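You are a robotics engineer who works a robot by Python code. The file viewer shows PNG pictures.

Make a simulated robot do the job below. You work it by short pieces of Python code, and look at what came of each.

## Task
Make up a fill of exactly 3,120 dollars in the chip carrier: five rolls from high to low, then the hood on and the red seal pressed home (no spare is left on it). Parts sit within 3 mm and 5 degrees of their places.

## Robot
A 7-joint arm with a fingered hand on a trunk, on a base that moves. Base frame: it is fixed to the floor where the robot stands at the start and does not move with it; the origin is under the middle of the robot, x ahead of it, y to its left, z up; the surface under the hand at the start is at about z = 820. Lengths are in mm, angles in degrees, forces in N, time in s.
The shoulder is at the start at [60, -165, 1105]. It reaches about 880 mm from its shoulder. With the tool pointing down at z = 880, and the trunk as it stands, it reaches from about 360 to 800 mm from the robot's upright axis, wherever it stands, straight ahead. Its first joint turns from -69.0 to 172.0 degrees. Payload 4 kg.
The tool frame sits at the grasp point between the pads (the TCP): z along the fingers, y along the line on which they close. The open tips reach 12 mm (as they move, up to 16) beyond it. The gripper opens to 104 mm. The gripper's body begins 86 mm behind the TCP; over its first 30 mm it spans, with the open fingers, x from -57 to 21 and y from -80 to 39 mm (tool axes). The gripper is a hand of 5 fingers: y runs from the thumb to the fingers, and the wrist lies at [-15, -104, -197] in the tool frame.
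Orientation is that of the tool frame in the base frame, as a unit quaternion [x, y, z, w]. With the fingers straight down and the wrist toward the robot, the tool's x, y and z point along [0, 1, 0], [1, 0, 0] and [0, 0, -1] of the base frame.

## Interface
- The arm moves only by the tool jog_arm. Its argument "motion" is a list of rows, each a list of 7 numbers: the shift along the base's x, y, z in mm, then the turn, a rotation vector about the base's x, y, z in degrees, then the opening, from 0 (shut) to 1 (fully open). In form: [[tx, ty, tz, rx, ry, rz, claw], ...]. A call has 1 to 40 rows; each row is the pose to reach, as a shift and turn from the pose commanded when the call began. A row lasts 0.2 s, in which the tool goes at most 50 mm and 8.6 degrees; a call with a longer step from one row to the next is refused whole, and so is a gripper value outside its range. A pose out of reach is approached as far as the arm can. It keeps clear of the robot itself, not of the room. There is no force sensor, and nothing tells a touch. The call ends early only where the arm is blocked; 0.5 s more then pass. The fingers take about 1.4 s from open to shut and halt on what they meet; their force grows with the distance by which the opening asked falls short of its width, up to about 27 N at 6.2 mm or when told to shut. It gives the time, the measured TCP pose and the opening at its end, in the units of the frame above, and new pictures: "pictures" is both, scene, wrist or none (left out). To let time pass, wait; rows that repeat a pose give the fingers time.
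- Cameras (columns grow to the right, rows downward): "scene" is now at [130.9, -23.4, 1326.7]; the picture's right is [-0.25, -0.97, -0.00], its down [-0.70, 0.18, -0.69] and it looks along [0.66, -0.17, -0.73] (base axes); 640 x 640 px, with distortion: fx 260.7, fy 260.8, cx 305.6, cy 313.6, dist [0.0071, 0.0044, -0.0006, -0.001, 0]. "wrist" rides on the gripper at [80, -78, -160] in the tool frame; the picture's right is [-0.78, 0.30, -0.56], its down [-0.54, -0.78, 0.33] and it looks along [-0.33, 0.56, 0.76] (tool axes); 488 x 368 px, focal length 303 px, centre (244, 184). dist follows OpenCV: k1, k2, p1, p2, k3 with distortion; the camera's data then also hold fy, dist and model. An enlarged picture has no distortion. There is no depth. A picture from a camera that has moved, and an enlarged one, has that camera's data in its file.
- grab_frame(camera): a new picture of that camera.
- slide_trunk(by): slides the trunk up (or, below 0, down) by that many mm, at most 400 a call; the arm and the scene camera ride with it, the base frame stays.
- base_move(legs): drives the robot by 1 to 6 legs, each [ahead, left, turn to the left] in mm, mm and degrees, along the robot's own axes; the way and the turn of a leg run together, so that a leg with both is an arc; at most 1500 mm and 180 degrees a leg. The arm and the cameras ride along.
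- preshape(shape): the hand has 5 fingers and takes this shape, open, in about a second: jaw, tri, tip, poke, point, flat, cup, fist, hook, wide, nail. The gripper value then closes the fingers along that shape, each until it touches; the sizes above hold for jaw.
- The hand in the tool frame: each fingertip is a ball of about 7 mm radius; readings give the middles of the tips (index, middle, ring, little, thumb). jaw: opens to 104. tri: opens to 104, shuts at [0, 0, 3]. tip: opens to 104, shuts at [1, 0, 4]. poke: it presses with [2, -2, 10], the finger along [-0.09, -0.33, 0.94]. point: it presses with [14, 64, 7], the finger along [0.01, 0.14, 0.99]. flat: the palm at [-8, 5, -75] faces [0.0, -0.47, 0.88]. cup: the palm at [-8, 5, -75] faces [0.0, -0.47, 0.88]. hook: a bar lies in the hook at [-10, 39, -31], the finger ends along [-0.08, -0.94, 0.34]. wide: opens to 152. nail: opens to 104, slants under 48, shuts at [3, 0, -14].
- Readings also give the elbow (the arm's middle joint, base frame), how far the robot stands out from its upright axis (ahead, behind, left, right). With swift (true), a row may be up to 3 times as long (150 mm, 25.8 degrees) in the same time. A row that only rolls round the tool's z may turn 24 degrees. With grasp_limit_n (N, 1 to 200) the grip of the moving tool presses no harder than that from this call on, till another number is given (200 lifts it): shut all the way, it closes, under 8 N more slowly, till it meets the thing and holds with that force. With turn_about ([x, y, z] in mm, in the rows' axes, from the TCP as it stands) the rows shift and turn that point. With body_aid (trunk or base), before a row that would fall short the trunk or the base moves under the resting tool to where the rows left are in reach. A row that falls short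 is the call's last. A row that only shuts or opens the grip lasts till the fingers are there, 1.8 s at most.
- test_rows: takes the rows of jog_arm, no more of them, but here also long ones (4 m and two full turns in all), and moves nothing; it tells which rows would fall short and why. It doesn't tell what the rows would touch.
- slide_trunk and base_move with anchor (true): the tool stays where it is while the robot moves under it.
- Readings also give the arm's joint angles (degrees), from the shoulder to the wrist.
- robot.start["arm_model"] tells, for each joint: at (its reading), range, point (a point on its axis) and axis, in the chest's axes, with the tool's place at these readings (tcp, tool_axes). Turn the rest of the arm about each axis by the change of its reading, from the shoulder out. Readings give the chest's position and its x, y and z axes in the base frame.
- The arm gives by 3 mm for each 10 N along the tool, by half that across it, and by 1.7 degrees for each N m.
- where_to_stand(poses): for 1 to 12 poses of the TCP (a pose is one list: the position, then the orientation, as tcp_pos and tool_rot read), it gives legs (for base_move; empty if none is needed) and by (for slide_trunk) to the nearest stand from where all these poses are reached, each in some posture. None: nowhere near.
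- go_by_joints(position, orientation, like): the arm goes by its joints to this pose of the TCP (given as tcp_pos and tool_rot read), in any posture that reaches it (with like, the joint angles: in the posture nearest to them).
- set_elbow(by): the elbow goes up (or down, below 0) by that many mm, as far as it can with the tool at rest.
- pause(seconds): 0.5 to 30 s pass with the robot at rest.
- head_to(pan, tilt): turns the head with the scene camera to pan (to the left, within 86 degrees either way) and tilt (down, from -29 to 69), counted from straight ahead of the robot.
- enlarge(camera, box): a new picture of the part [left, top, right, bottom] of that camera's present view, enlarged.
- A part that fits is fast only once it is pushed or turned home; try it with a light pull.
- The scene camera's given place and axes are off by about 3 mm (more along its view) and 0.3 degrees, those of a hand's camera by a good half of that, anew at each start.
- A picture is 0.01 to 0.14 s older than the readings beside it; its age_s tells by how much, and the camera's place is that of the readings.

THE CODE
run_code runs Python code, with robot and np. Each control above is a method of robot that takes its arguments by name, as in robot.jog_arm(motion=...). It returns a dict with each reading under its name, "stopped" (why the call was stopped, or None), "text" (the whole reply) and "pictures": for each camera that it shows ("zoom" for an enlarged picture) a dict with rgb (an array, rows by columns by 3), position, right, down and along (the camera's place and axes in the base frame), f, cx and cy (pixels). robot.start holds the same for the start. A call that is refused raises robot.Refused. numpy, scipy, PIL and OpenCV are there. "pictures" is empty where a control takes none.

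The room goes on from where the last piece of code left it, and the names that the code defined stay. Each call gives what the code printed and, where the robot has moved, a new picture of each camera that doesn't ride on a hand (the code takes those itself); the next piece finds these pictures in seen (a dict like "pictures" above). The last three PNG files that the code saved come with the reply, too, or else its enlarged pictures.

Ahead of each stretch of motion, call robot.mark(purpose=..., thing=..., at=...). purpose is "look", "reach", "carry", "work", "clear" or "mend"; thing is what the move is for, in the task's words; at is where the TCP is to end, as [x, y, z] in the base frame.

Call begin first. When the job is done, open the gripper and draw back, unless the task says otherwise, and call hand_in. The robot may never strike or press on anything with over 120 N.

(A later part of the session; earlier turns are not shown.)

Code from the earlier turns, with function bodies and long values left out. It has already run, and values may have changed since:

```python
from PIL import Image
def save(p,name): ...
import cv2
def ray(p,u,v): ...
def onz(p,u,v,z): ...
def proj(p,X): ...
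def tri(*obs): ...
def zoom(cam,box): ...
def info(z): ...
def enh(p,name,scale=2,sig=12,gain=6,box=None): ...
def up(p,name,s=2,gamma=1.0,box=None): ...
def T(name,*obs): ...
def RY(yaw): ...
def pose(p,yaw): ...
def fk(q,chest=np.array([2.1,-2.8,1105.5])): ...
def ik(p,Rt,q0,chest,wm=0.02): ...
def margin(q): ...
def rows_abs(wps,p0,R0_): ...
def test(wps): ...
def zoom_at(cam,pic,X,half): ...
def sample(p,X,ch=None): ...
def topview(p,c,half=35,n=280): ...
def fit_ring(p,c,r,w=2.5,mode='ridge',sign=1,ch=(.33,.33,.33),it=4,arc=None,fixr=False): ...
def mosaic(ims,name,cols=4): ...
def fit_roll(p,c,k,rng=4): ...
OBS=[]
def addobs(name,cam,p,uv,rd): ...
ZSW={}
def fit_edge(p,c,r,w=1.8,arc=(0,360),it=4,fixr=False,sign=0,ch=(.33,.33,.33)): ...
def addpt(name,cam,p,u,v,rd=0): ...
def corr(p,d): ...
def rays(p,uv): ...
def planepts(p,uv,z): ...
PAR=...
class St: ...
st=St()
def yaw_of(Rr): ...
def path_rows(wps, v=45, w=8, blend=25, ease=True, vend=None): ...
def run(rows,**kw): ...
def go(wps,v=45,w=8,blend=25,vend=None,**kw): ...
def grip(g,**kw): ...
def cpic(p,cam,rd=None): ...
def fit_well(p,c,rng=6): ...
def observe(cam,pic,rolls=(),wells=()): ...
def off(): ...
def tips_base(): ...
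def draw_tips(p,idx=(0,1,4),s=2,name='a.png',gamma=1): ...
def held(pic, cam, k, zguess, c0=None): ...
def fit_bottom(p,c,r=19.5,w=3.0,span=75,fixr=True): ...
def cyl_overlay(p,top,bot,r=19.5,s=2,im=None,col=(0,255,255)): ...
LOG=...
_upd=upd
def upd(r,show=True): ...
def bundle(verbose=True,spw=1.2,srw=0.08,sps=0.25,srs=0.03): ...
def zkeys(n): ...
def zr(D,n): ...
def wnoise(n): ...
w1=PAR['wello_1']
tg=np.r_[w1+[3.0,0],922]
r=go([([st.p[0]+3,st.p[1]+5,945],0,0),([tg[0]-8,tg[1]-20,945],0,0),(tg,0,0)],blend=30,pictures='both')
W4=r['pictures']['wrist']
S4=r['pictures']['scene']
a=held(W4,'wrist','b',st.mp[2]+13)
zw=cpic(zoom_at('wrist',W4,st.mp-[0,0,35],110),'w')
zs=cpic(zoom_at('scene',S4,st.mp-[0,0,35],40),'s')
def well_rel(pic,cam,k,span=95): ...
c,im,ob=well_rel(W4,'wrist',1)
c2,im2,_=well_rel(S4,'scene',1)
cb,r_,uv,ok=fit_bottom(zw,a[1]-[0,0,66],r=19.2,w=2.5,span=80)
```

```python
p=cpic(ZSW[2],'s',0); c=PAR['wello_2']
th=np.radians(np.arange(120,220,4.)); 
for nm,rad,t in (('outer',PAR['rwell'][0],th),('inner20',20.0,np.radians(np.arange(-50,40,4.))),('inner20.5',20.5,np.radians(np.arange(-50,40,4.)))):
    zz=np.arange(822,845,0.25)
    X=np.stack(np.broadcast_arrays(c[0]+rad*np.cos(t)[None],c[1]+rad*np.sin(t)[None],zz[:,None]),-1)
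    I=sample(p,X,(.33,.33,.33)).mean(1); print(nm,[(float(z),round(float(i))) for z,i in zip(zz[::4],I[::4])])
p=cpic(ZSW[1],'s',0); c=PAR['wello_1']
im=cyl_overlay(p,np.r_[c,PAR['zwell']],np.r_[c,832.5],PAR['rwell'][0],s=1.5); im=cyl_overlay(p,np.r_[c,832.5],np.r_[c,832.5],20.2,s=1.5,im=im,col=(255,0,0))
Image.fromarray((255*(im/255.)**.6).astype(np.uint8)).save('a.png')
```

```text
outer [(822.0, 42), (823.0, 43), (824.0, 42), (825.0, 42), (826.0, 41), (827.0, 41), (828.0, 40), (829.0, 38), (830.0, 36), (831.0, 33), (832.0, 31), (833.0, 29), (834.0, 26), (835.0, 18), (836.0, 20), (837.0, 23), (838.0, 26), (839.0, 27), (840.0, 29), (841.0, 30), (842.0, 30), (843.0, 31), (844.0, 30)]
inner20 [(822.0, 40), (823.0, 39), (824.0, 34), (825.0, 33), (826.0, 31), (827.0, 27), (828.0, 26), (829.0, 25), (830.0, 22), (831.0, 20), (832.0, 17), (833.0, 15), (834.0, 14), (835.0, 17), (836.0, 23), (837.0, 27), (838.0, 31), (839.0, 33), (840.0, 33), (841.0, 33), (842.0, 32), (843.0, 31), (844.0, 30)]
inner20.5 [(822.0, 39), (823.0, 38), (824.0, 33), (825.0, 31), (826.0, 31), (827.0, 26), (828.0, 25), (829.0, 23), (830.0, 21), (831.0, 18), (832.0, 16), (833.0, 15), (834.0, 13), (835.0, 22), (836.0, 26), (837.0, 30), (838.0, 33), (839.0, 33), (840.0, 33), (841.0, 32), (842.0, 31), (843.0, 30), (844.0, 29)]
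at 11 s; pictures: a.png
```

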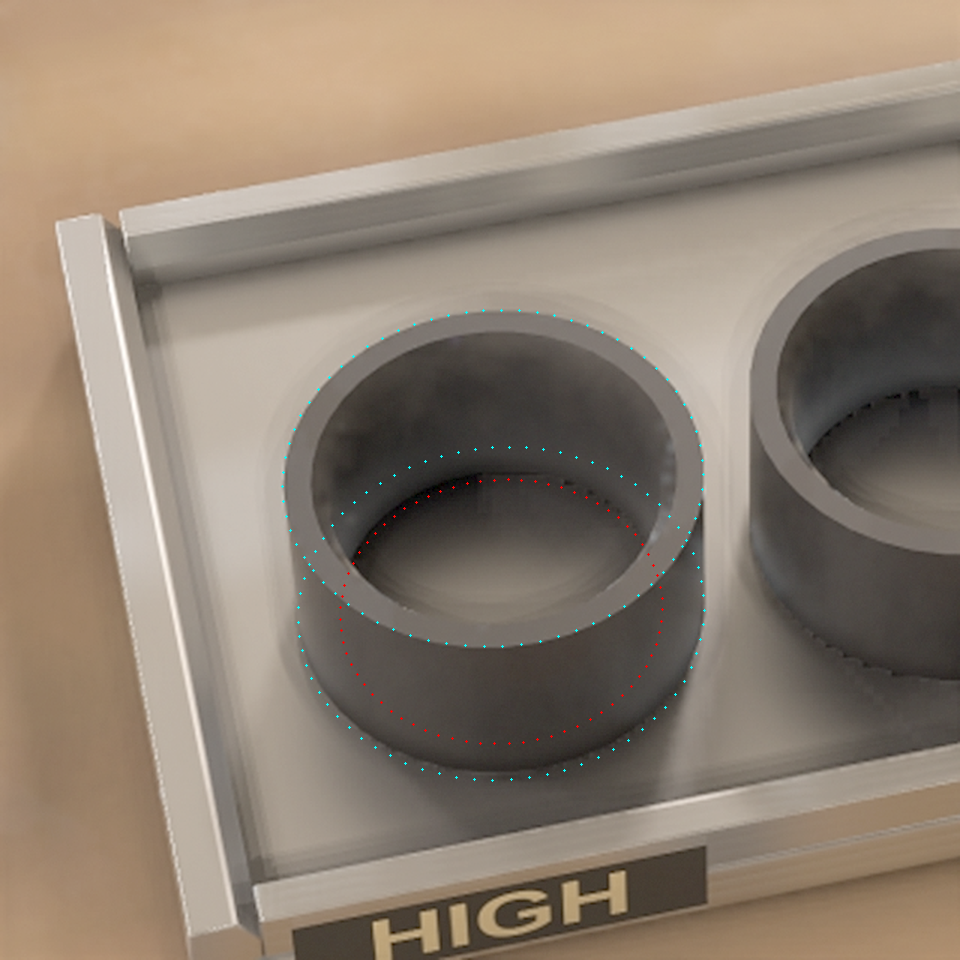

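```python
addobs('wello_1','w',ob[0],ob[1],st.n)
p0=st.p+[0.4,-2.0,0]
r=run([(p0-[0,0,2],st.R,0),(p0-[0,0,10],st.R,0),(p0-[0,0,20],st.R,0),(p0-[0,0,29],st.R,0),(p0-[0,0,35.5],st.R,0)],pictures='both')
W5=r['pictures']['wrist']; S5=r['pictures']['scene']
a=held(W5,'wrist','b',st.mp[2]+14.5); c,im,ob=well_rel(W5,'wrist',1)
zw=cpic(zoom_at('wrist',W5,st.mp-[0,0,15],110),'w'); up(zw,'a.png',2,0.8)
zs=cpic(zoom_at('scene',S5,st.mp-[0,0,15],40),'s'); up(zs,'b.png',1.2,0.8)
```

```text
t 11.9 stopped None tcp [486.  -83.4 887.7] cmd [487.44 -85.93 886.5 ] ypr [-0.08 -0.16 -0.16] width 30.1
  tips [[8.7, 20.4, 4.0], [-9.5, 22.4, 4.2], [-25.1, -4.2, -66.0], [-36.6, -6.0, -70.5], [1.3, -25.6, 3.4]] q [71.7, 47.1, -73.6, 127.8, 45.4, -90.9, 74.7] chest [3.2, -2.9, 1106.4]
wrist ring at plane [481.68 -82.53 902.2 ] 15.62 1.0 by size [482.28 -83.17 901.04] tool [  0.83  -4.28 -14.51] [  0.19  -3.69 -13.35]
wrist well 1 [485.77 -87.03 860.42] d [ 1.74 -3.1   0.  ] 0.62
at 12 s; pictures: scene, a.png, b.png
```

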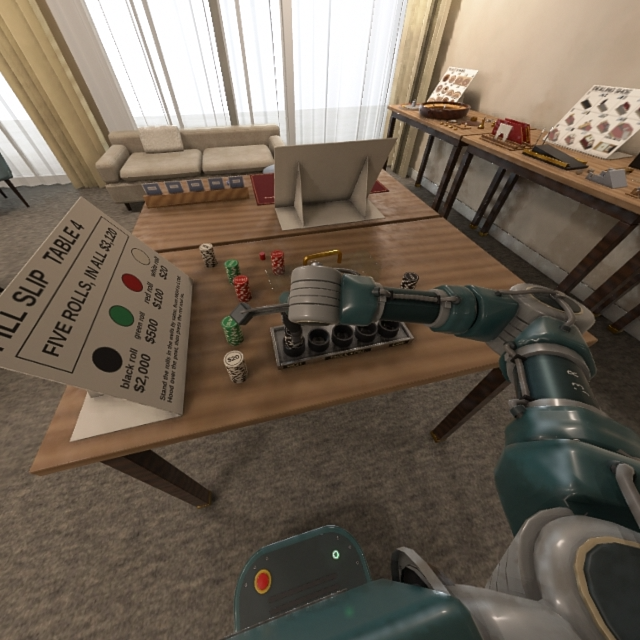

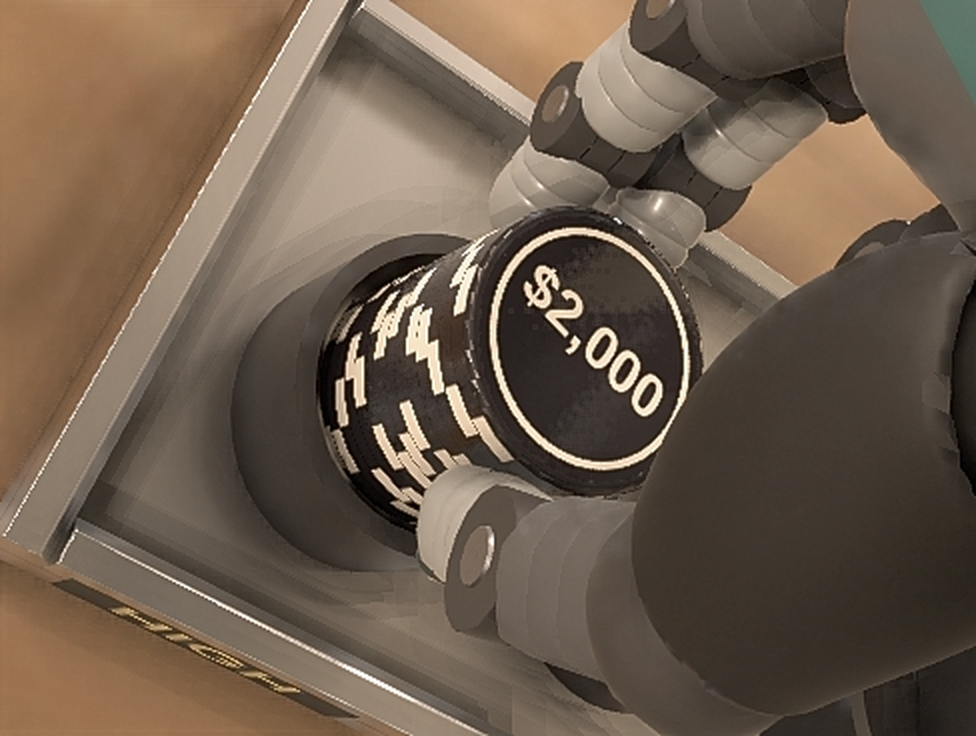

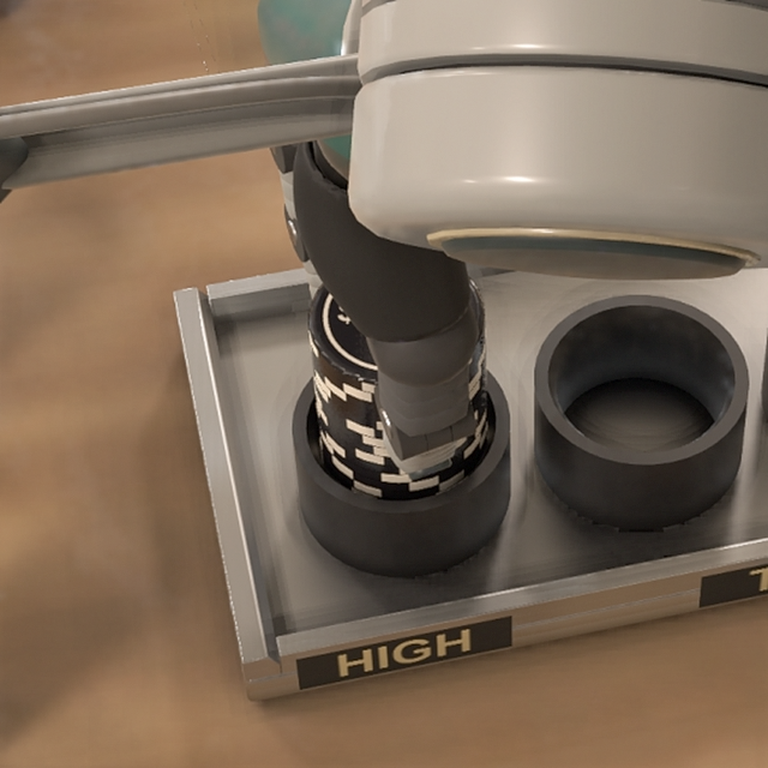

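```python
g=PAR['roll_gn']+[3.4,-2.0]
robot.mark(purpose='clear',thing='black roll',at=[float(st.p[0]),float(st.p[1]),930])
r=grip(0.5)
robot.mark(purpose='reach',thing='green roll',at=[float(g[0]),float(g[1]),875])
r=go([([st.p[0],st.p[1],942],0,0.52),([g[0]-5,g[1]-10,942],0,0.62),([g[0],g[1],912],0,0.62)],blend=18,pictures='both')
W6=r['pictures']['wrist']; S6=r['pictures']['scene']; up(W6,'a.png',2)
ims=observe('wrist',W6,['gn','rn'],[])
PAR['zin']=np.array([900.5]); 
z=zoom_at('scene',S6,np.r_[PAR['wello_1'],880],35); up(z,'b.png',1.2,0.8)
c,r_,uv,ok=fit_roll(cpic(z,'s'),np.r_[PAR['wello_1'],900.5],'b'); print('black in well',c,r_,ok,PAR['wello_1'])
```

```text
t 13.7 stopped None tcp [486.1 -83.1 887.2] cmd [487.44 -85.93 886.5 ] ypr [-0.08 -0.16 -0.16] width 52.5
  tips [[8.4, 33.7, 3.9], [-8.9, 32.3, 4.0], [-25.1, -6.9, -55.7], [-36.0, -8.7, -62.2], [0.0, -33.1, 3.0]] q [71.6, 47.1, -73.6, 127.8, 45.3, -90.8, 74.7] chest [3.0, -2.7, 1106.4]
t 16.2 stopped None tcp [553.2  46.2 913.4] cmd [556.41  44.87 912.  ] ypr [-0.08 -0.16 -0.  ] width 64.8
  tips [[8.0, 39.2, 3.7], [-8.2, 39.1, 3.8], [-25.1, -6.9, -55.7], [-36.0, -8.7, -62.2], [-0.1, -39.8, 2.7]] q [78.6, 22.0, -76.3, 105.3, 45.1, -94.2, 75.9] chest [3.3, -1.0, 1106.7]
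w gn [551.25  46.53 888.67] d [-1.77 -0.34  0.  ] 15.73 1.0
w rn [694.66  11.81 888.67] d [-1.04  0.44  0.  ] 14.28 0.67
black in well [483.57 -84.19 900.5 ] 15.758894614251425 1.0 [484.04 -83.93]
at 16 s; pictures: scene, a.png, b.png
```

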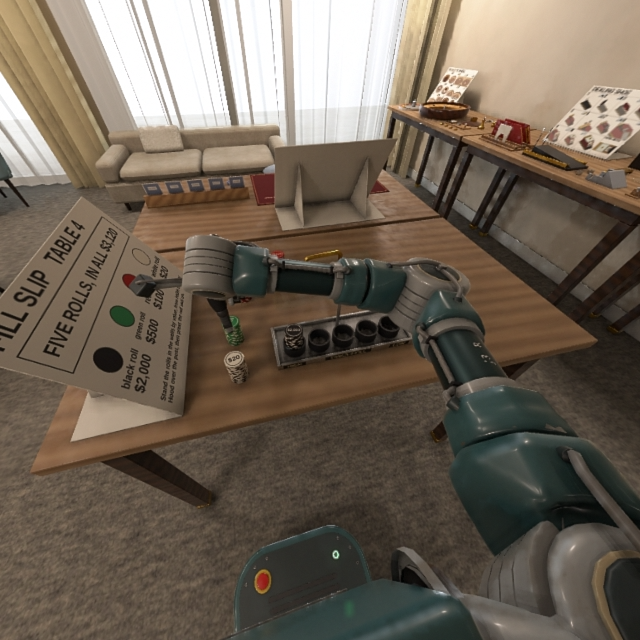

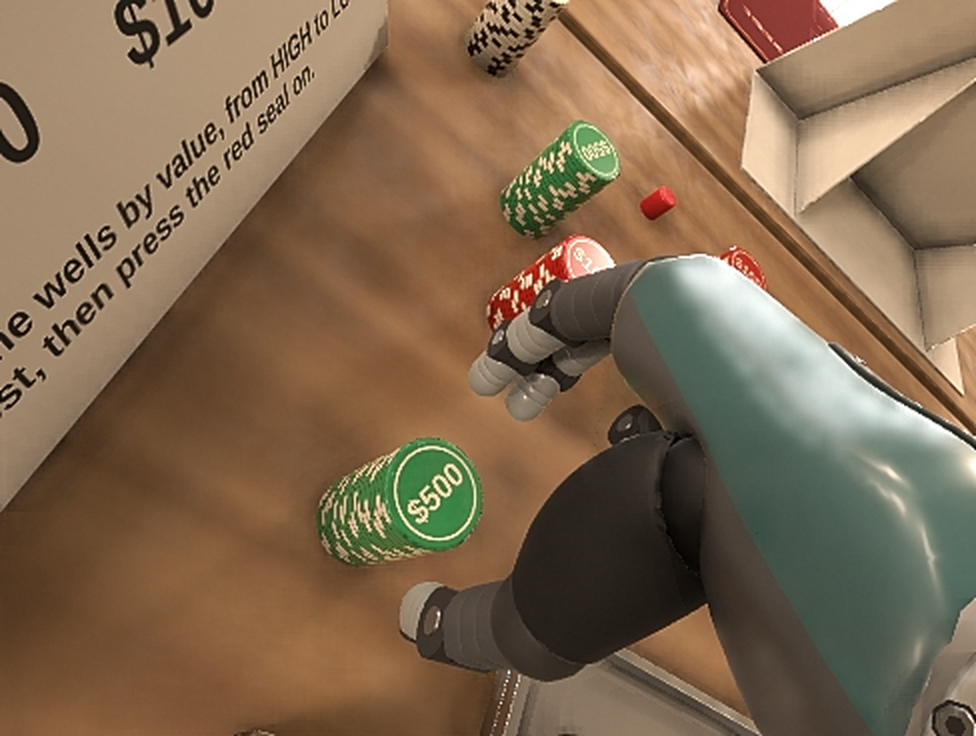

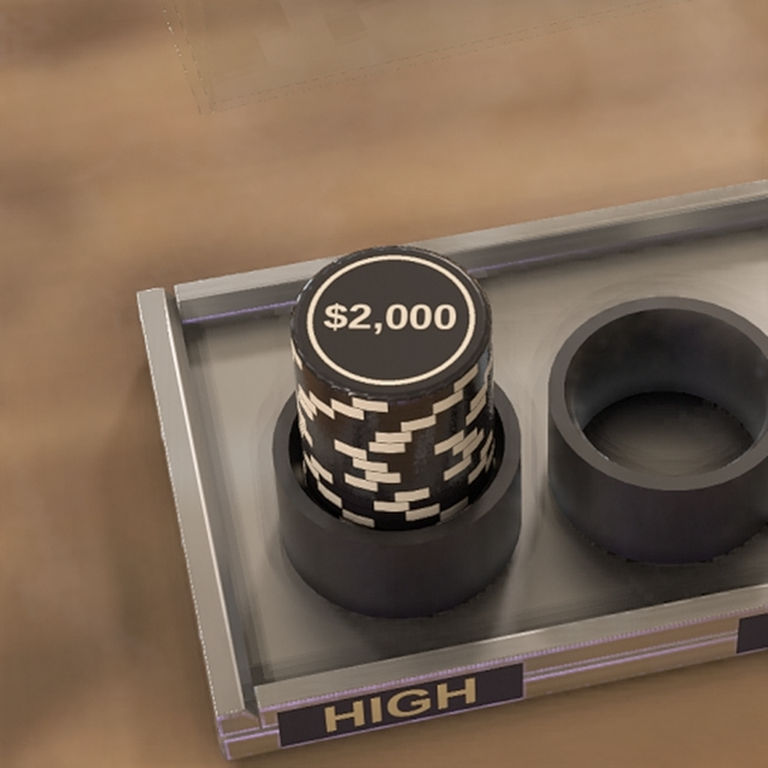

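```python
z=zoom_at('wrist',W6,[870,-64,835],42); ZWseal6=z; n6=st.n
p=st.p+[0.7,0,-38]
r=go([(p,0,0.56)],v=25)
r=grip(0.0,grasp_limit_n=15,pictures='wrist')
a=held(r['pictures']['wrist'],'wrist','g',PAR['zroll'][0])
assert 26<r['width']<36
w=PAR['wello_2']; tg=np.r_[w+[3.4,-1.5],921]
robot.mark(purpose='carry',thing='green roll',at=[float(tg[0]),float(tg[1]),886])
r=go([([st.p[0],st.p[1],935],0,0),([st.p[0]-15,st.p[1]-50,972],0,0),([tg[0],tg[1]+15,972],0,0),([tg[0],tg[1],960],0,0),(tg,0,0)],blend=14,pictures='both')
def hover_check(r,k,col):
    Wp=r['pictures']['wrist']; Sp=r['pictures']['scene']; w=PAR['wello_%d'%k]
    a=held(Wp,'wrist',col,st.mp[2]+14); c,im0,ob=well_rel(Wp,'wrist',k)
    zw=cpic(zoom_at('wrist',Wp,st.mp-[0,0,35],110),'w'); im=cyl_overlay(zw,a[1],a[1]-[0,0,66],r=19.3); im=cyl_overlay(zw,c,c,PAR['rwell'][0],im=im,col=(255,0,0)); Image.fromarray((255*(im/255.)**.75).astype(np.uint8)).save('a.png')
    zs=cpic(zoom_at('scene',Sp,st.mp-[0,0,35],40),'s')
    cb,r_,uv,ok=fit_bottom(zw,a[1]-[0,0,66],r=19.2,w=2.5,span=80); print('wrist bottom',cb,ok,'well - bottom',(c-cb)[:2],'well - top',(c-a[1])[:2])
    cs_,r_,uv,ok=fit_bottom(zs,a[1]-[0,0,66]+np.r_[w-c[:2],0],r=19.2,w=2.5,span=80); print('scene bottom',cs_,ok,'well - bottom',w-cs_[:2])
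    im=cyl_overlay(zs,cs_+[0,0,66],cs_,r=19.3,s=1.4);im=cyl_overlay(zs,np.r_[w,PAR['zwell']],np.r_[w,PAR['zwell']],PAR['rwell'][0],s=1.4,im=im,col=(255,0,0)); Image.fromarray((255*(im/255.)**.75).astype(np.uint8)).save('b.png')
    return a,c,ob
a,c,ob=hover_check(r,2,'g')
```

```text
t 17.5 stopped None tcp [553.3  47.2 874.5] cmd [557.11  44.87 874.  ] ypr [-0.08 -0.16 -0.16] width 57.0
  tips [[7.6, 36.3, 4.4], [-9.9, 36.8, 3.9], [-25.1, -6.8, -55.4], [-36.0, -8.7, -62.2], [0.7, -36.3, 3.0]] q [74.9, 22.2, -78.5, 104.6, 41.0, -91.3, 76.7] chest [3.3, -0.9, 1106.7]
t 19.5 stopped None tcp [553.4  47.  874.6] cmd [557.11  44.87 874.  ] ypr [-0.08 -0.16 -0.  ] width 31.6
  tips [[9.1, 22.1, 4.3], [-8.8, 21.7, 3.7], [-24.3, -6.7, -60.5], [-36.0, -6.8, -65.7], [0.5, -24.0, 3.4]] q [74.9, 22.2, -78.5, 104.6, 41.0, -91.3, 76.8] chest [3.4, -1.0, 1106.7]
wrist ring at plane [550.09  47.27 888.67] 15.73 1.0 by size [550.15  47.2  888.55] tool [  0.26  -3.27 -14.08] [  0.19  -3.21 -13.96]
t 21.9 stopped None tcp [ 483.5 -141.4  921.3] cmd [ 486.3  -143.41  921.  ] ypr [-0.08 -0.16 -0.16] width 31.1
  tips [[9.1, 22.1, 4.3], [-8.8, 21.1, 3.5], [-24.7, -4.8, -64.8], [-36.4, -5.0, -69.9], [0.5, -24.0, 3.4]] q [74.0, 57.8, -67.7, 130.0, 54.0, -88.4, 67.2] chest [2.6, -3.6, 1099.7]
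wrist ring at plane [ 479.22 -140.37  935.3 ] 15.81 1.0 by size [ 478.91 -140.04  935.9 ] tool [  0.99  -4.24 -14.01] [  1.31  -4.55 -14.62]
wrist well 2 [ 481.58 -140.34  860.42] d [-1.32  1.57  0.  ] 0.85
wrist bottom [ 478.25 -141.26  869.9 ] 0.9 well - bottom [3.32 0.92] well - top [ 2.67 -0.3 ]
scene bottom [ 479.87 -143.05  869.9 ] 0.875 well - bottom [3.03 1.14]
at 22 s; pictures: scene, a.png, b.png
```

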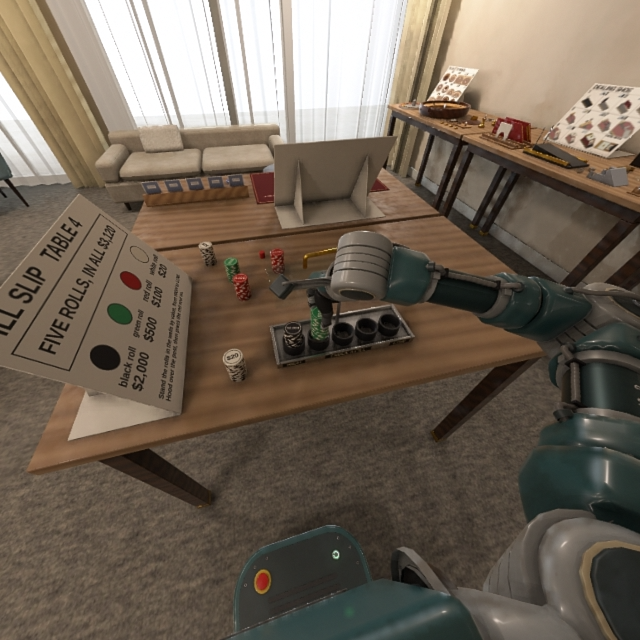

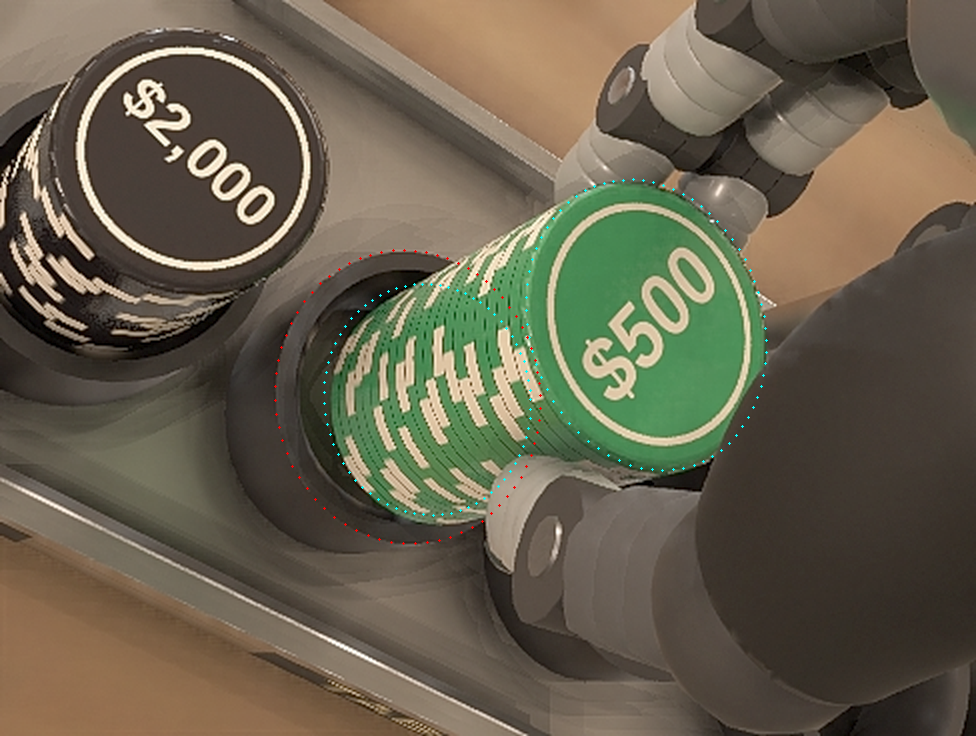

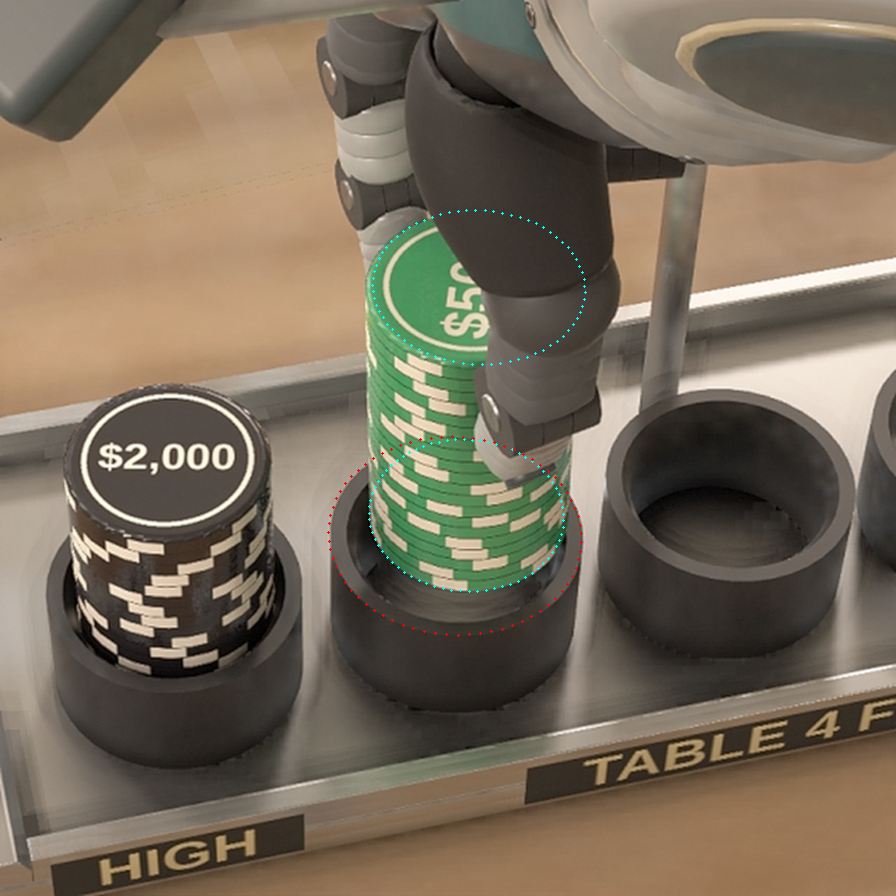

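```python
addobs('wello_2','w',ob[0],ob[1],st.n)
def lower(dx,dy,dz,**kw):
    p0=st.p+[dx,dy,0]
    return run([(p0-[0,0,dz*f],st.R,0) for f in (0.05,0.27,0.56,0.82,1.0)],**kw)
r=lower(3.0,0.8,35.5,pictures='both')
Wp=r['pictures']['wrist']; a=held(Wp,'wrist','g',st.mp[2]+14.5)
zb=cpic(zoom_at('wrist',Wp,np.r_[PAR['wello_1'],900.5],70),'w'); c,r_,uv,ok=fit_roll(zb,np.r_[PAR['wello_1'],900.5],'b'); print('black ref',c,r_,ok, zb['position']+(c-zb['position'])*PAR['rring'][0]/r_)
up(Wp,'a.png',2,0.8)
```

```text
t 23.3 stopped None tcp [ 486.1 -142.6  885.6] cmd [ 489.3  -142.61  885.5 ] ypr [-0.08 -0.16 -0.16] width 31.0
  tips [[9.1, 22.1, 4.3], [-8.8, 21.1, 3.5], [-24.7, -4.8, -64.8], [-36.4, -5.0, -69.9], [0.5, -24.0, 3.4]] q [69.6, 57.7, -70.0, 129.3, 48.5, -84.9, 68.0] chest [2.3, -3.6, 1099.7]
wrist ring at plane [ 484.22 -141.54  900.1 ] 15.73 1.0 by size [ 484.3  -141.62  899.95] tool [  1.02  -1.84 -14.51] [  0.94  -1.76 -14.36]
black ref [483.68 -84.25 900.5 ] 15.668405109302702 1.0 [484.06 -84.36 899.77]
at 23 s; pictures: scene, a.png
```

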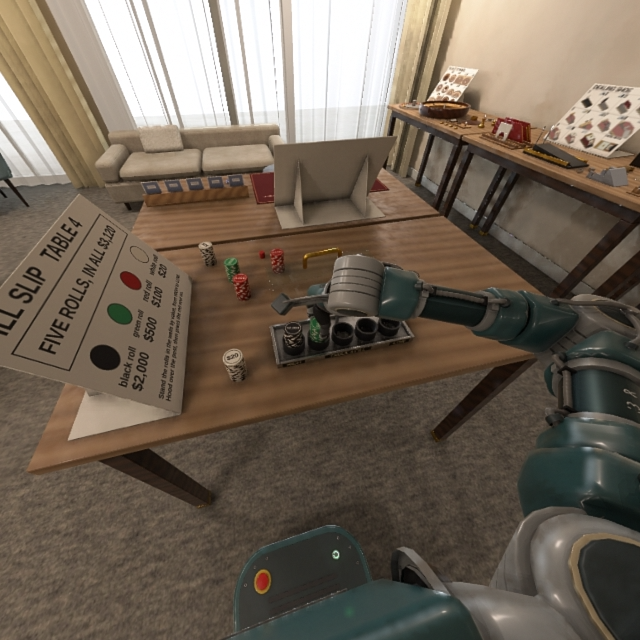

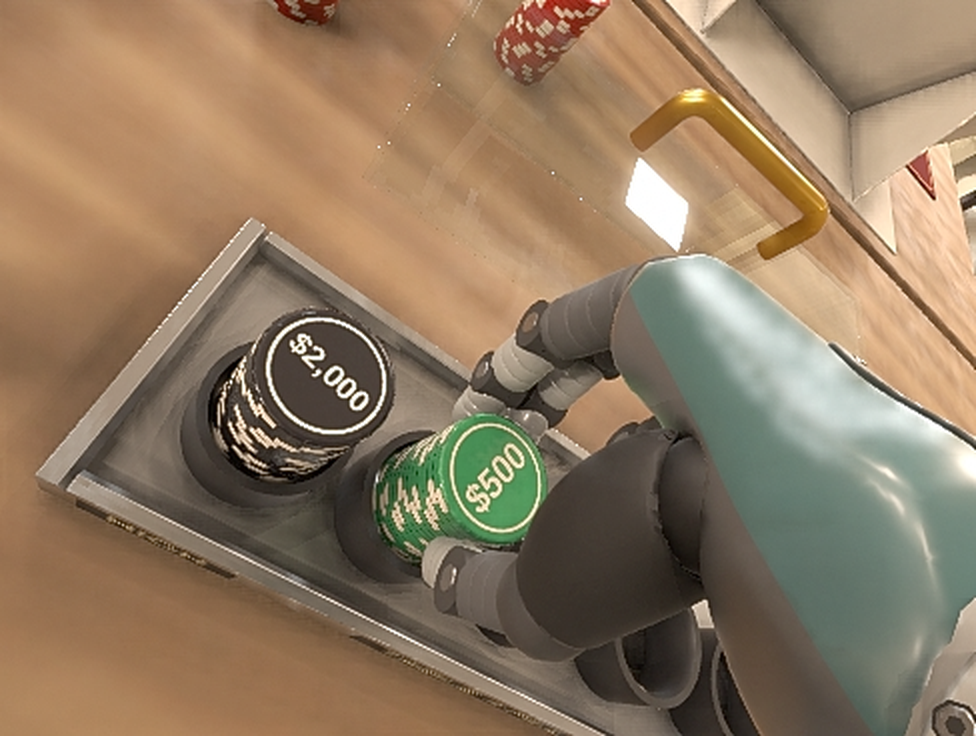

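```python
ZWh1=zoom('wrist',[295,25,435,140]); nWh1=st.n; addobs('in_1','w',zoom_at('wrist',Wp,np.r_[PAR['wello_1'],900.5],70),uv,st.n)
z=zoom_at('scene',S6,np.r_[PAR['wello_1'],880],35); c,r_,uv,ok=fit_roll(cpic(z,'s'),np.r_[PAR['wello_1'],900.5],'b'); addobs('in_1','s',z,uv,st.n)
CAMT=np.array([80,-78,-160.])
def tcp_cam(pic): return pic['position']-st.mR.apply(CAMT)
print('tcp from cam',tcp_cam(Wp),'roll in tool',st.mR.inv().apply(a[1]-tcp_cam(Wp)))
g=PAR['roll_gf']+[4,-1.5]
wps=[([st.p[0],st.p[1],950],0,0.52),([g[0]-25,g[1]-15,950],0,0.62),([g[0],g[1],935],0,0.62),([g[0],g[1],912],0,0.62)]
print(robot.test_rows(motion=rows_abs([(p,RY(y),gg) for p,y,gg in wps]+[([g[0],g[1],874],RY(0),.5),([g[0],g[1],975],RY(0),.5),([486,-203,975],RY(-48),.5),([486,-203,885],RY(-48),.5)],st.p,st.R))['text'])
robot.mark(purpose='clear',thing='green roll',at=[float(st.p[0]),float(st.p[1]),940])
r=grip(0.5)
robot.mark(purpose='reach',thing='second green roll',at=[float(g[0]),float(g[1]),874])
r=go(wps,blend=18,pictures='both')
W7=r['pictures']['wrist']; S7=r['pictures']['scene']; up(W7,'a.png',2)
ims=observe('wrist',W7,['gf'],[]); print('tcp from cam',tcp_cam(W7))
```

```text
tcp from cam [ 487.64 -142.66  886.65] roll in tool [  1.    -3.3  -13.32]
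every row is in reach
fingertips at the last pose, as now bent (base frame): [[505.0, -212.0, 881.0], [491.0, -223.0, 881.0], [462.0, -215.0, 950.0], [453.0, -223.0, 955.0], [467.0, -183.0, 882.0]]
t 24.8 stopped None tcp [ 486.9 -143.7  885.6] cmd [ 489.3  -142.61  885.5 ] ypr [-0.08 -0.16 -0.16] width 52.0
  tips [[8.1, 32.8, 4.4], [-9.5, 32.6, 4.8], [-24.5, -7.3, -55.3], [-37.4, -8.3, -62.9], [0.4, -33.4, 2.6]] q [69.5, 57.7, -70.0, 129.1, 48.4, -84.8, 68.0] chest [2.3, -3.4, 1099.7]
t 27.7 stopped None tcp [776.9  29.5 910.8] cmd [780.01  29.35 912.  ] ypr [-0.08 -0.16 -0.16] width 64.1
  tips [[9.3, 39.5, 4.0], [-8.7, 39.3, 3.5], [-24.5, -7.3, -55.3], [-36.4, -7.8, -61.5], [0.0, -40.2, 3.7]] q [84.4, 1.3, -70.7, 39.4, 48.7, -67.6, 39.0] chest [4.5, -1.5, 1099.9]
w gf [773.99  30.96 888.67] d [-2.01  0.12  0.  ] 15.64 1.0
tcp from cam [777.14  29.54 911.35]
at 28 s; pictures: scene, a.png
```

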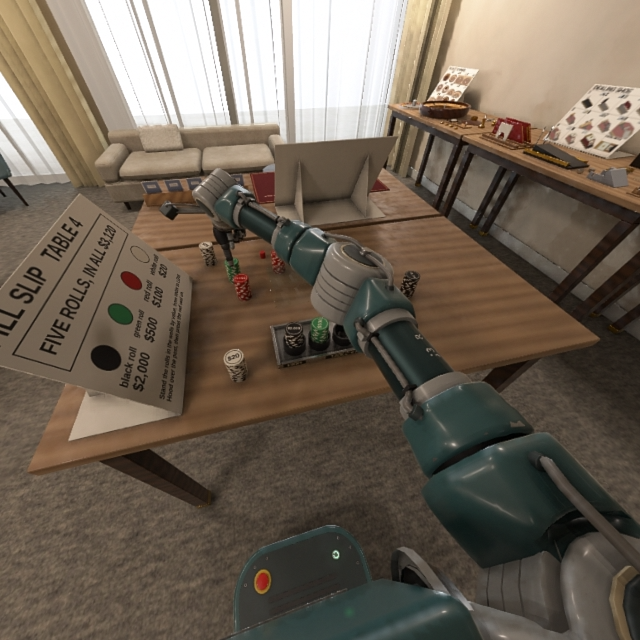

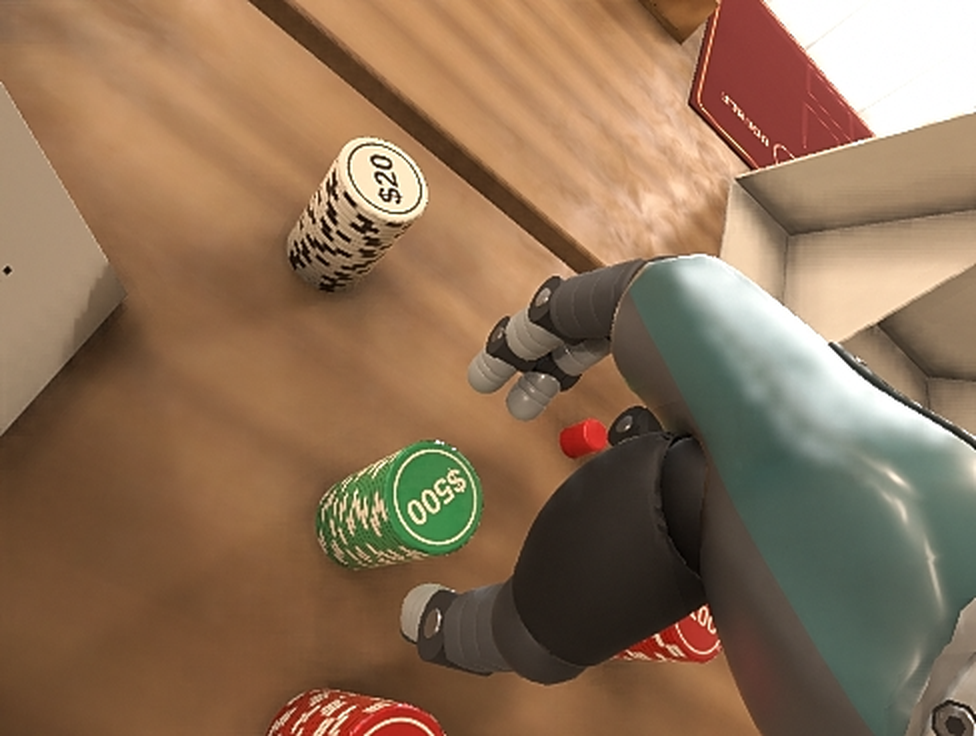

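```python
ims=observe('wrist',W7,['wf'],[]); ZWseal7=zoom_at('wrist',W7,[870,-64,835],42); n7=st.n
r=go([(st.p+[0.7,0,-37.5],0,0.56)],v=25)
r=grip(0.0,grasp_limit_n=15,pictures='wrist'); Wp=r['pictures']['wrist']
a=held(Wp,'wrist','g',PAR['zroll'][0]); rt=st.mR.inv().apply(a[1]-tcp_cam(Wp)); print('roll in tool',rt)
assert 26<r['width']<36
w=PAR['wello_3']; tg=np.r_[w-RY(-48).apply(rt)[:2]+[2,-1.0],921]
robot.mark(purpose='carry',thing='second green roll',at=[float(tg[0]),float(tg[1]),886])
r=go([([st.p[0],st.p[1],945],0,0),([st.p[0]-35,st.p[1]-22,980],-4,0),([tg[0]+10,tg[1]+60,980],-44,0),([tg[0],tg[1],970],-48,0),(tg,-48,0)],blend=16,pictures='both')
a,c,ob=hover_check(r,3,'g')
```

```text
w wf [879.11 100.59 888.67] d [-2.68 -0.42  0.  ] 15.64 1.0
t 29.2 stopped None tcp [778.5  30.2 873.6] cmd [780.71  29.35 874.5 ] ypr [-0.08 -0.16 -0.16] width 58.3
  tips [[8.1, 35.6, 4.1], [-9.4, 35.7, 3.2], [-24.5, -7.3, -55.3], [-36.4, -7.8, -61.5], [0.2, -37.7, 2.9]] q [81.2, 1.0, -71.1, 38.3, 46.9, -64.4, 39.6] chest [4.6, -1.4, 1099.9]
t 30.7 stopped None tcp [778.3  30.4 873.3] cmd [780.71  29.35 874.5 ] ypr [-0.08 -0.08 -0.08] width 32.8
  tips [[9.3, 21.9, 4.2], [-8.7, 20.9, 3.5], [-24.8, -7.3, -56.5], [-36.7, -7.9, -63.2], [-0.1, -25.3, 3.4]] q [81.2, 1.0, -71.1, 38.3, 46.9, -64.4, 39.6] chest [4.6, -1.4, 1099.9]
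wrist ring at plane [774.35  30.9  888.67] 15.81 1.0 by size [774.05  31.22 889.25] tool [  0.47  -3.93 -15.38] [  0.79  -4.23 -15.96]
roll in tool [  0.63  -3.85 -13.94]
t 34.0 stopped None tcp [ 482.2 -202.7  922.7] cmd [ 485.84 -204.21  921.  ] ypr [-47.91   0.15   0.07] width 29.7
  tips [[9.3, 21.9, 4.2], [-9.0, 21.4, 4.3], [-24.9, -3.5, -66.1], [-36.9, -6.2, -70.8], [-0.1, -25.3, 3.4]] q [80.6, 53.7, -80.0, 125.3, 52.3, -111.4, 110.6] chest [2.5, -2.7, 1124.9]
wrist ring at plane [ 479.28 -199.04  936.7 ] 15.69 1.0 by size [ 479.25 -199.41  936.2 ] tool [  0.28  -4.71 -13.99] [  0.    -4.45 -13.49]
wrist well 3 [ 481.04 -197.08  860.42] d [-0.69  2.86  0.  ] 0.85
wrist bottom [ 477.82 -199.5   870.2 ] 0.775 well - bottom [3.22 2.42] well - top [1.79 2.33]
scene bottom [ 478.75 -202.82  870.2 ] 0.8 well - bottom [2.98 2.88]
at 34 s; pictures: scene, a.png, b.png
```

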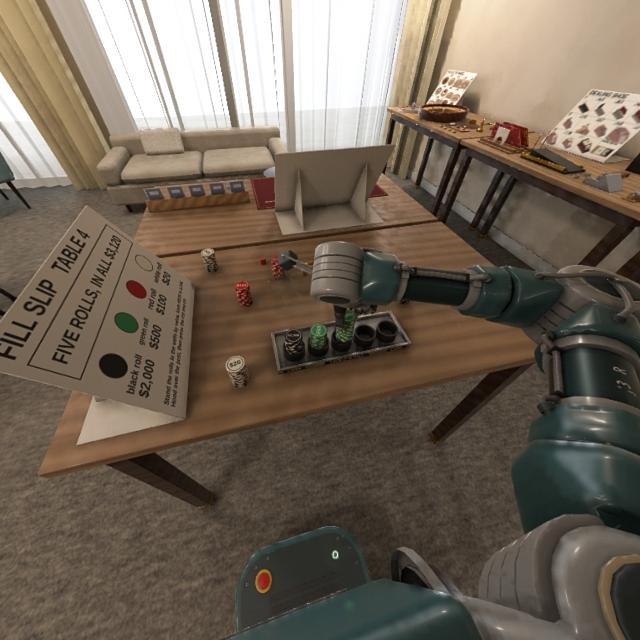

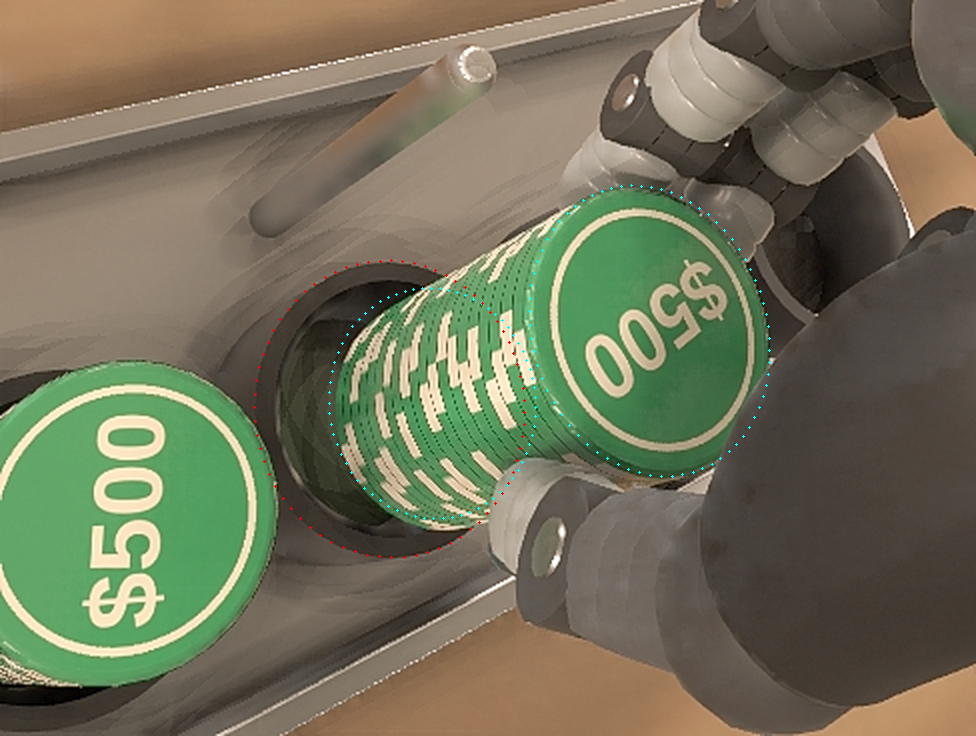

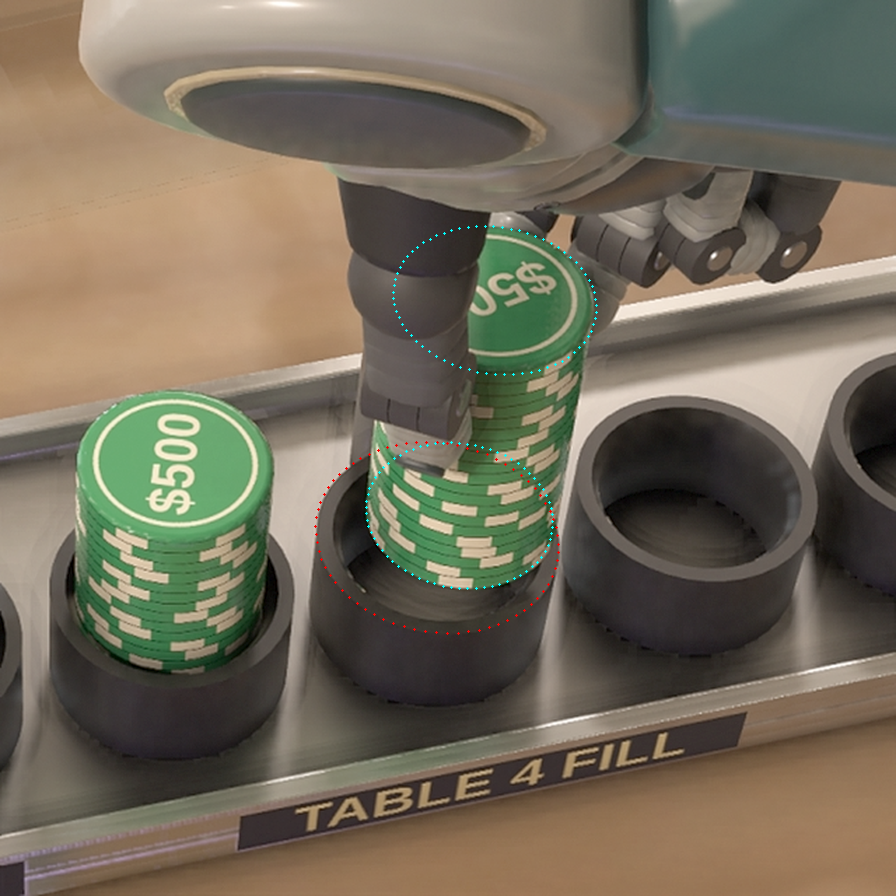

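```python
addobs('wello_3','w',ob[0],ob[1],st.n)
Wp=r['pictures']['wrist']; Sp=r['pictures']['scene']
ZWpost=zoom_at('wrist',Wp,PAR['pt_post'],42); nWpost=st.n; up(ZWpost,'b.png',2)
def obs_in(cam,pic,k,col):
    X=np.r_[PAR.get('in_%d'%k,PAR['wello_%d'%k]),PAR['zin']]; dist=(X-pic['position'])@pic['along']
    z=zoom_at(cam,pic,X,max(pic['f']*45/dist,pic['rgb'].shape[1]/12)); zc_=cpic(z,cam[0])
    c,r_,uv,ok=fit_roll(zc_,X,col,rng=5); cs=zc_['position']+(c-zc_['position'])*PAR['rring'][0]/r_
    print(cam,'in',k,c,'d',c-X,round(r_,2),round(ok,2),'by size',cs)
    if ok>0.8: addobs('in_%d'%k,cam[0],z,uv,st.n)
    return cs
obs_in('wrist',Wp,2,'g'); obs_in('scene',Sp,2,'g'); obs_in('scene',Sp,1,'b'); observe('scene',Sp,['rn','wn','wf','bf'],[4,5])
r=lower(2.6,2.5,35.7,pictures='both')
Wp=r['pictures']['wrist']; a=held(Wp,'wrist','g',st.mp[2]+14.5); obs_in('wrist',Wp,2,'g')
up(Wp,'a.png',2,0.8)
```

```text
wrist in 2 [ 483.   -138.78  900.5 ] d [0.11 3.13 0.  ] 15.68 1.0 by size [ 482.98 -138.98  899.75]
scene in 2 [ 483.81 -141.55  900.5 ] d [0.91 0.36 0.  ] 15.76 1.0 by size [ 483.64 -141.49  900.71]
scene in 1 [483.78 -84.09 900.5 ] d [-0.26 -0.16  0.  ] 15.76 1.0 by size [483.48 -84.04 900.88]
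s rn [695.64  11.35 888.67] d [-0.06 -0.03  0.  ] 15.76 1.0
s wn [451.41  45.57 888.67] d [0.04 0.03 0.  ] 15.75 1.0
s wf [881.95 101.11 888.67] d [0.17 0.1  0.  ] 15.75 1.0
s bf [ 597.   -426.6   888.67] d [2.89 3.59 0.  ] 17.07 0.38
s 4 [ 480.71 -257.91  860.42] d [0.12 0.06 0.  ] 25.44 0.98
s 5 [ 479.54 -315.95  860.42] d [0.03 0.   0.  ] 25.46 0.93
t 35.4 stopped None tcp [ 485.8 -200.   886.7] cmd [ 488.44 -201.71  885.3 ] ypr [-47.95   0.11  -0.04] width 29.4
  tips [[9.3, 21.9, 4.2], [-9.0, 21.4, 4.3], [-24.9, -3.5, -66.1], [-36.9, -6.2, -70.8], [-0.3, -25.0, 2.8]] q [78.7, 52.9, -85.5, 123.7, 48.2, -106.8, 113.2] chest [3.2, -3.2, 1130.5]
wrist ring at plane [ 483.6  -198.12  901.2 ] 15.86 1.0 by size [ 483.66 -197.37  902.2 ] tool [ -0.4   -2.88 -14.5 ] [  0.14  -3.39 -15.5 ]
wrist in 2 [ 483.5  -140.19  900.5 ] d [0.6  1.72 0.  ] 15.81 1.0 by size [ 483.54 -139.99  901.06]
at 35 s; pictures: scene, b.png, a.png
```

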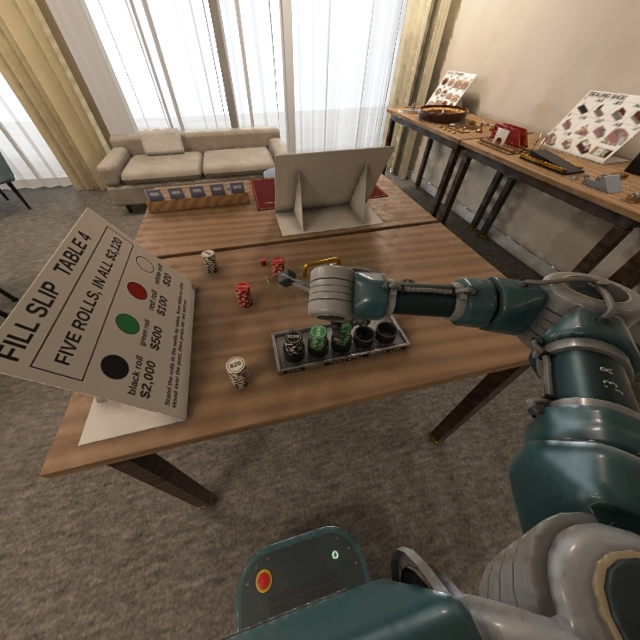

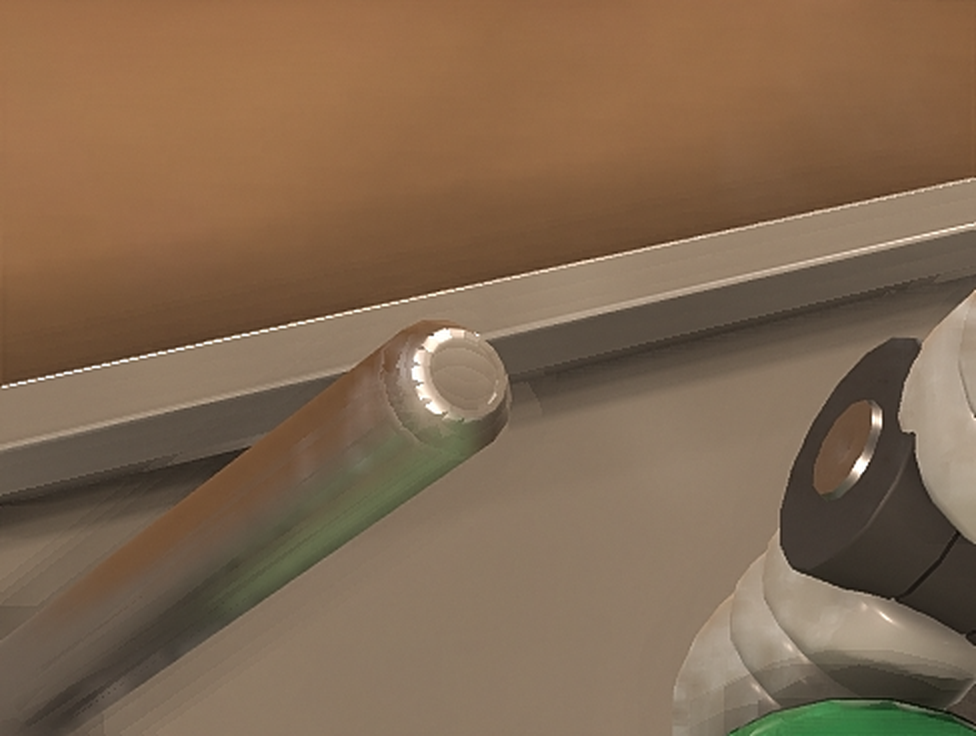

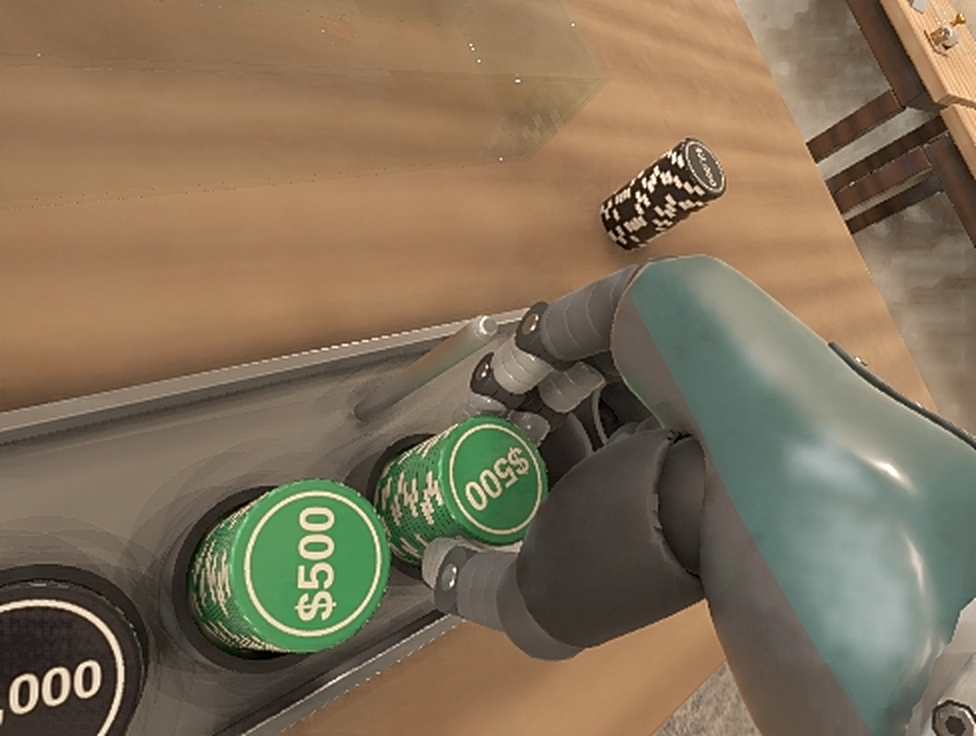

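```python
addpt('post','w',ZWpost,467/2,377/2,nWpost)
observe('wrist',Wp,['bf'],[]); ZWh2=zoom('wrist',[120,0,320,110]); nWh2=st.n
g=PAR['roll_rn']+[4.5,-1.8]
robot.mark(purpose='clear',thing='second green roll',at=[float(st.p[0]),float(st.p[1]),950])
r=grip(0.47)
robot.mark(purpose='reach',thing='red roll',at=[float(g[0]),float(g[1]),874])
r=go([([st.p[0],st.p[1],940],-48,0.47),([st.p[0],st.p[1]+8,960],-46,0.48),([g[0]-20,g[1]-20,955],0,0.62),([g[0],g[1],935],0,0.62),([g[0],g[1],912],0,0.62)],blend=14,pictures='both')
W8=r['pictures']['wrist']; S8=r['pictures']['scene']; up(W8,'a.png',2)
def pick_offset(pic,k):
    X=np.r_[PAR['roll_'+k],PAR['zroll']]
    z=zoom_at('wrist',pic,X,70); zc_=cpic(z,'w'); c,r_,uv,ok=fit_roll(zc_,X,k,rng=5); addobs('roll_'+k,'w',z,uv,st.n)
    cs=zc_['position']+(c-zc_['position'])*PAR['rring'][0]/r_
    d=cs-tcp_cam(pic)-st.mR.apply([0.7,-3.4,-13.7]); print(k,c,r_,ok,'by size',cs,'move by',d); return d
d=pick_offset(W8,'rn'); ZWseal8=zoom_at('wrist',W8,[870,-64,835],42); n8=st.n
obs_in('scene',S8,3,'g')
```

```text
w bf [ 594.74 -429.56  888.67] d [0.62 0.63 0.  ] 15.81 1.0
t 37.2 stopped None tcp [ 485.6 -200.4  884.9] cmd [ 488.44 -201.71  885.3 ] ypr [-47.91   0.15   0.07] width 48.6
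  tips [[9.0, 31.9, 3.7], [-8.7, 32.9, 3.9], [-24.9, -6.1, -55.7], [-36.3, -7.3, -63.1], [0.2, -32.9, 3.2]] q [78.5, 53.0, -85.5, 123.7, 48.0, -106.6, 113.2] chest [3.5, -3.0, 1130.4]
t 39.8 stopped None tcp [698.7  13.  910.6] cmd [700.2    9.57 912.  ] ypr [-0.   -0.08 -0.24] width 65.3
  tips [[8.5, 39.0, 3.9], [-7.8, 38.4, 3.8], [-25.6, -6.8, -54.1], [-35.6, -8.9, -62.5], [-0.2, -39.3, 2.7]] q [82.2, 17.4, -80.4, 72.6, 49.8, -73.3, 57.5] chest [3.9, -2.3, 1128.3]
rn [694.37  12.15 888.67] 15.737753542847116 1.0 by size [694.42  12.1  888.56] move by [ -0.79  -2.28 -37.39]
scene in 3 [ 482.71 -199.28  900.5 ] d [0.98 0.66 0.  ] 15.76 1.0 by size [ 482.55 -199.2   900.71]
at 40 s; pictures: scene, a.png
```

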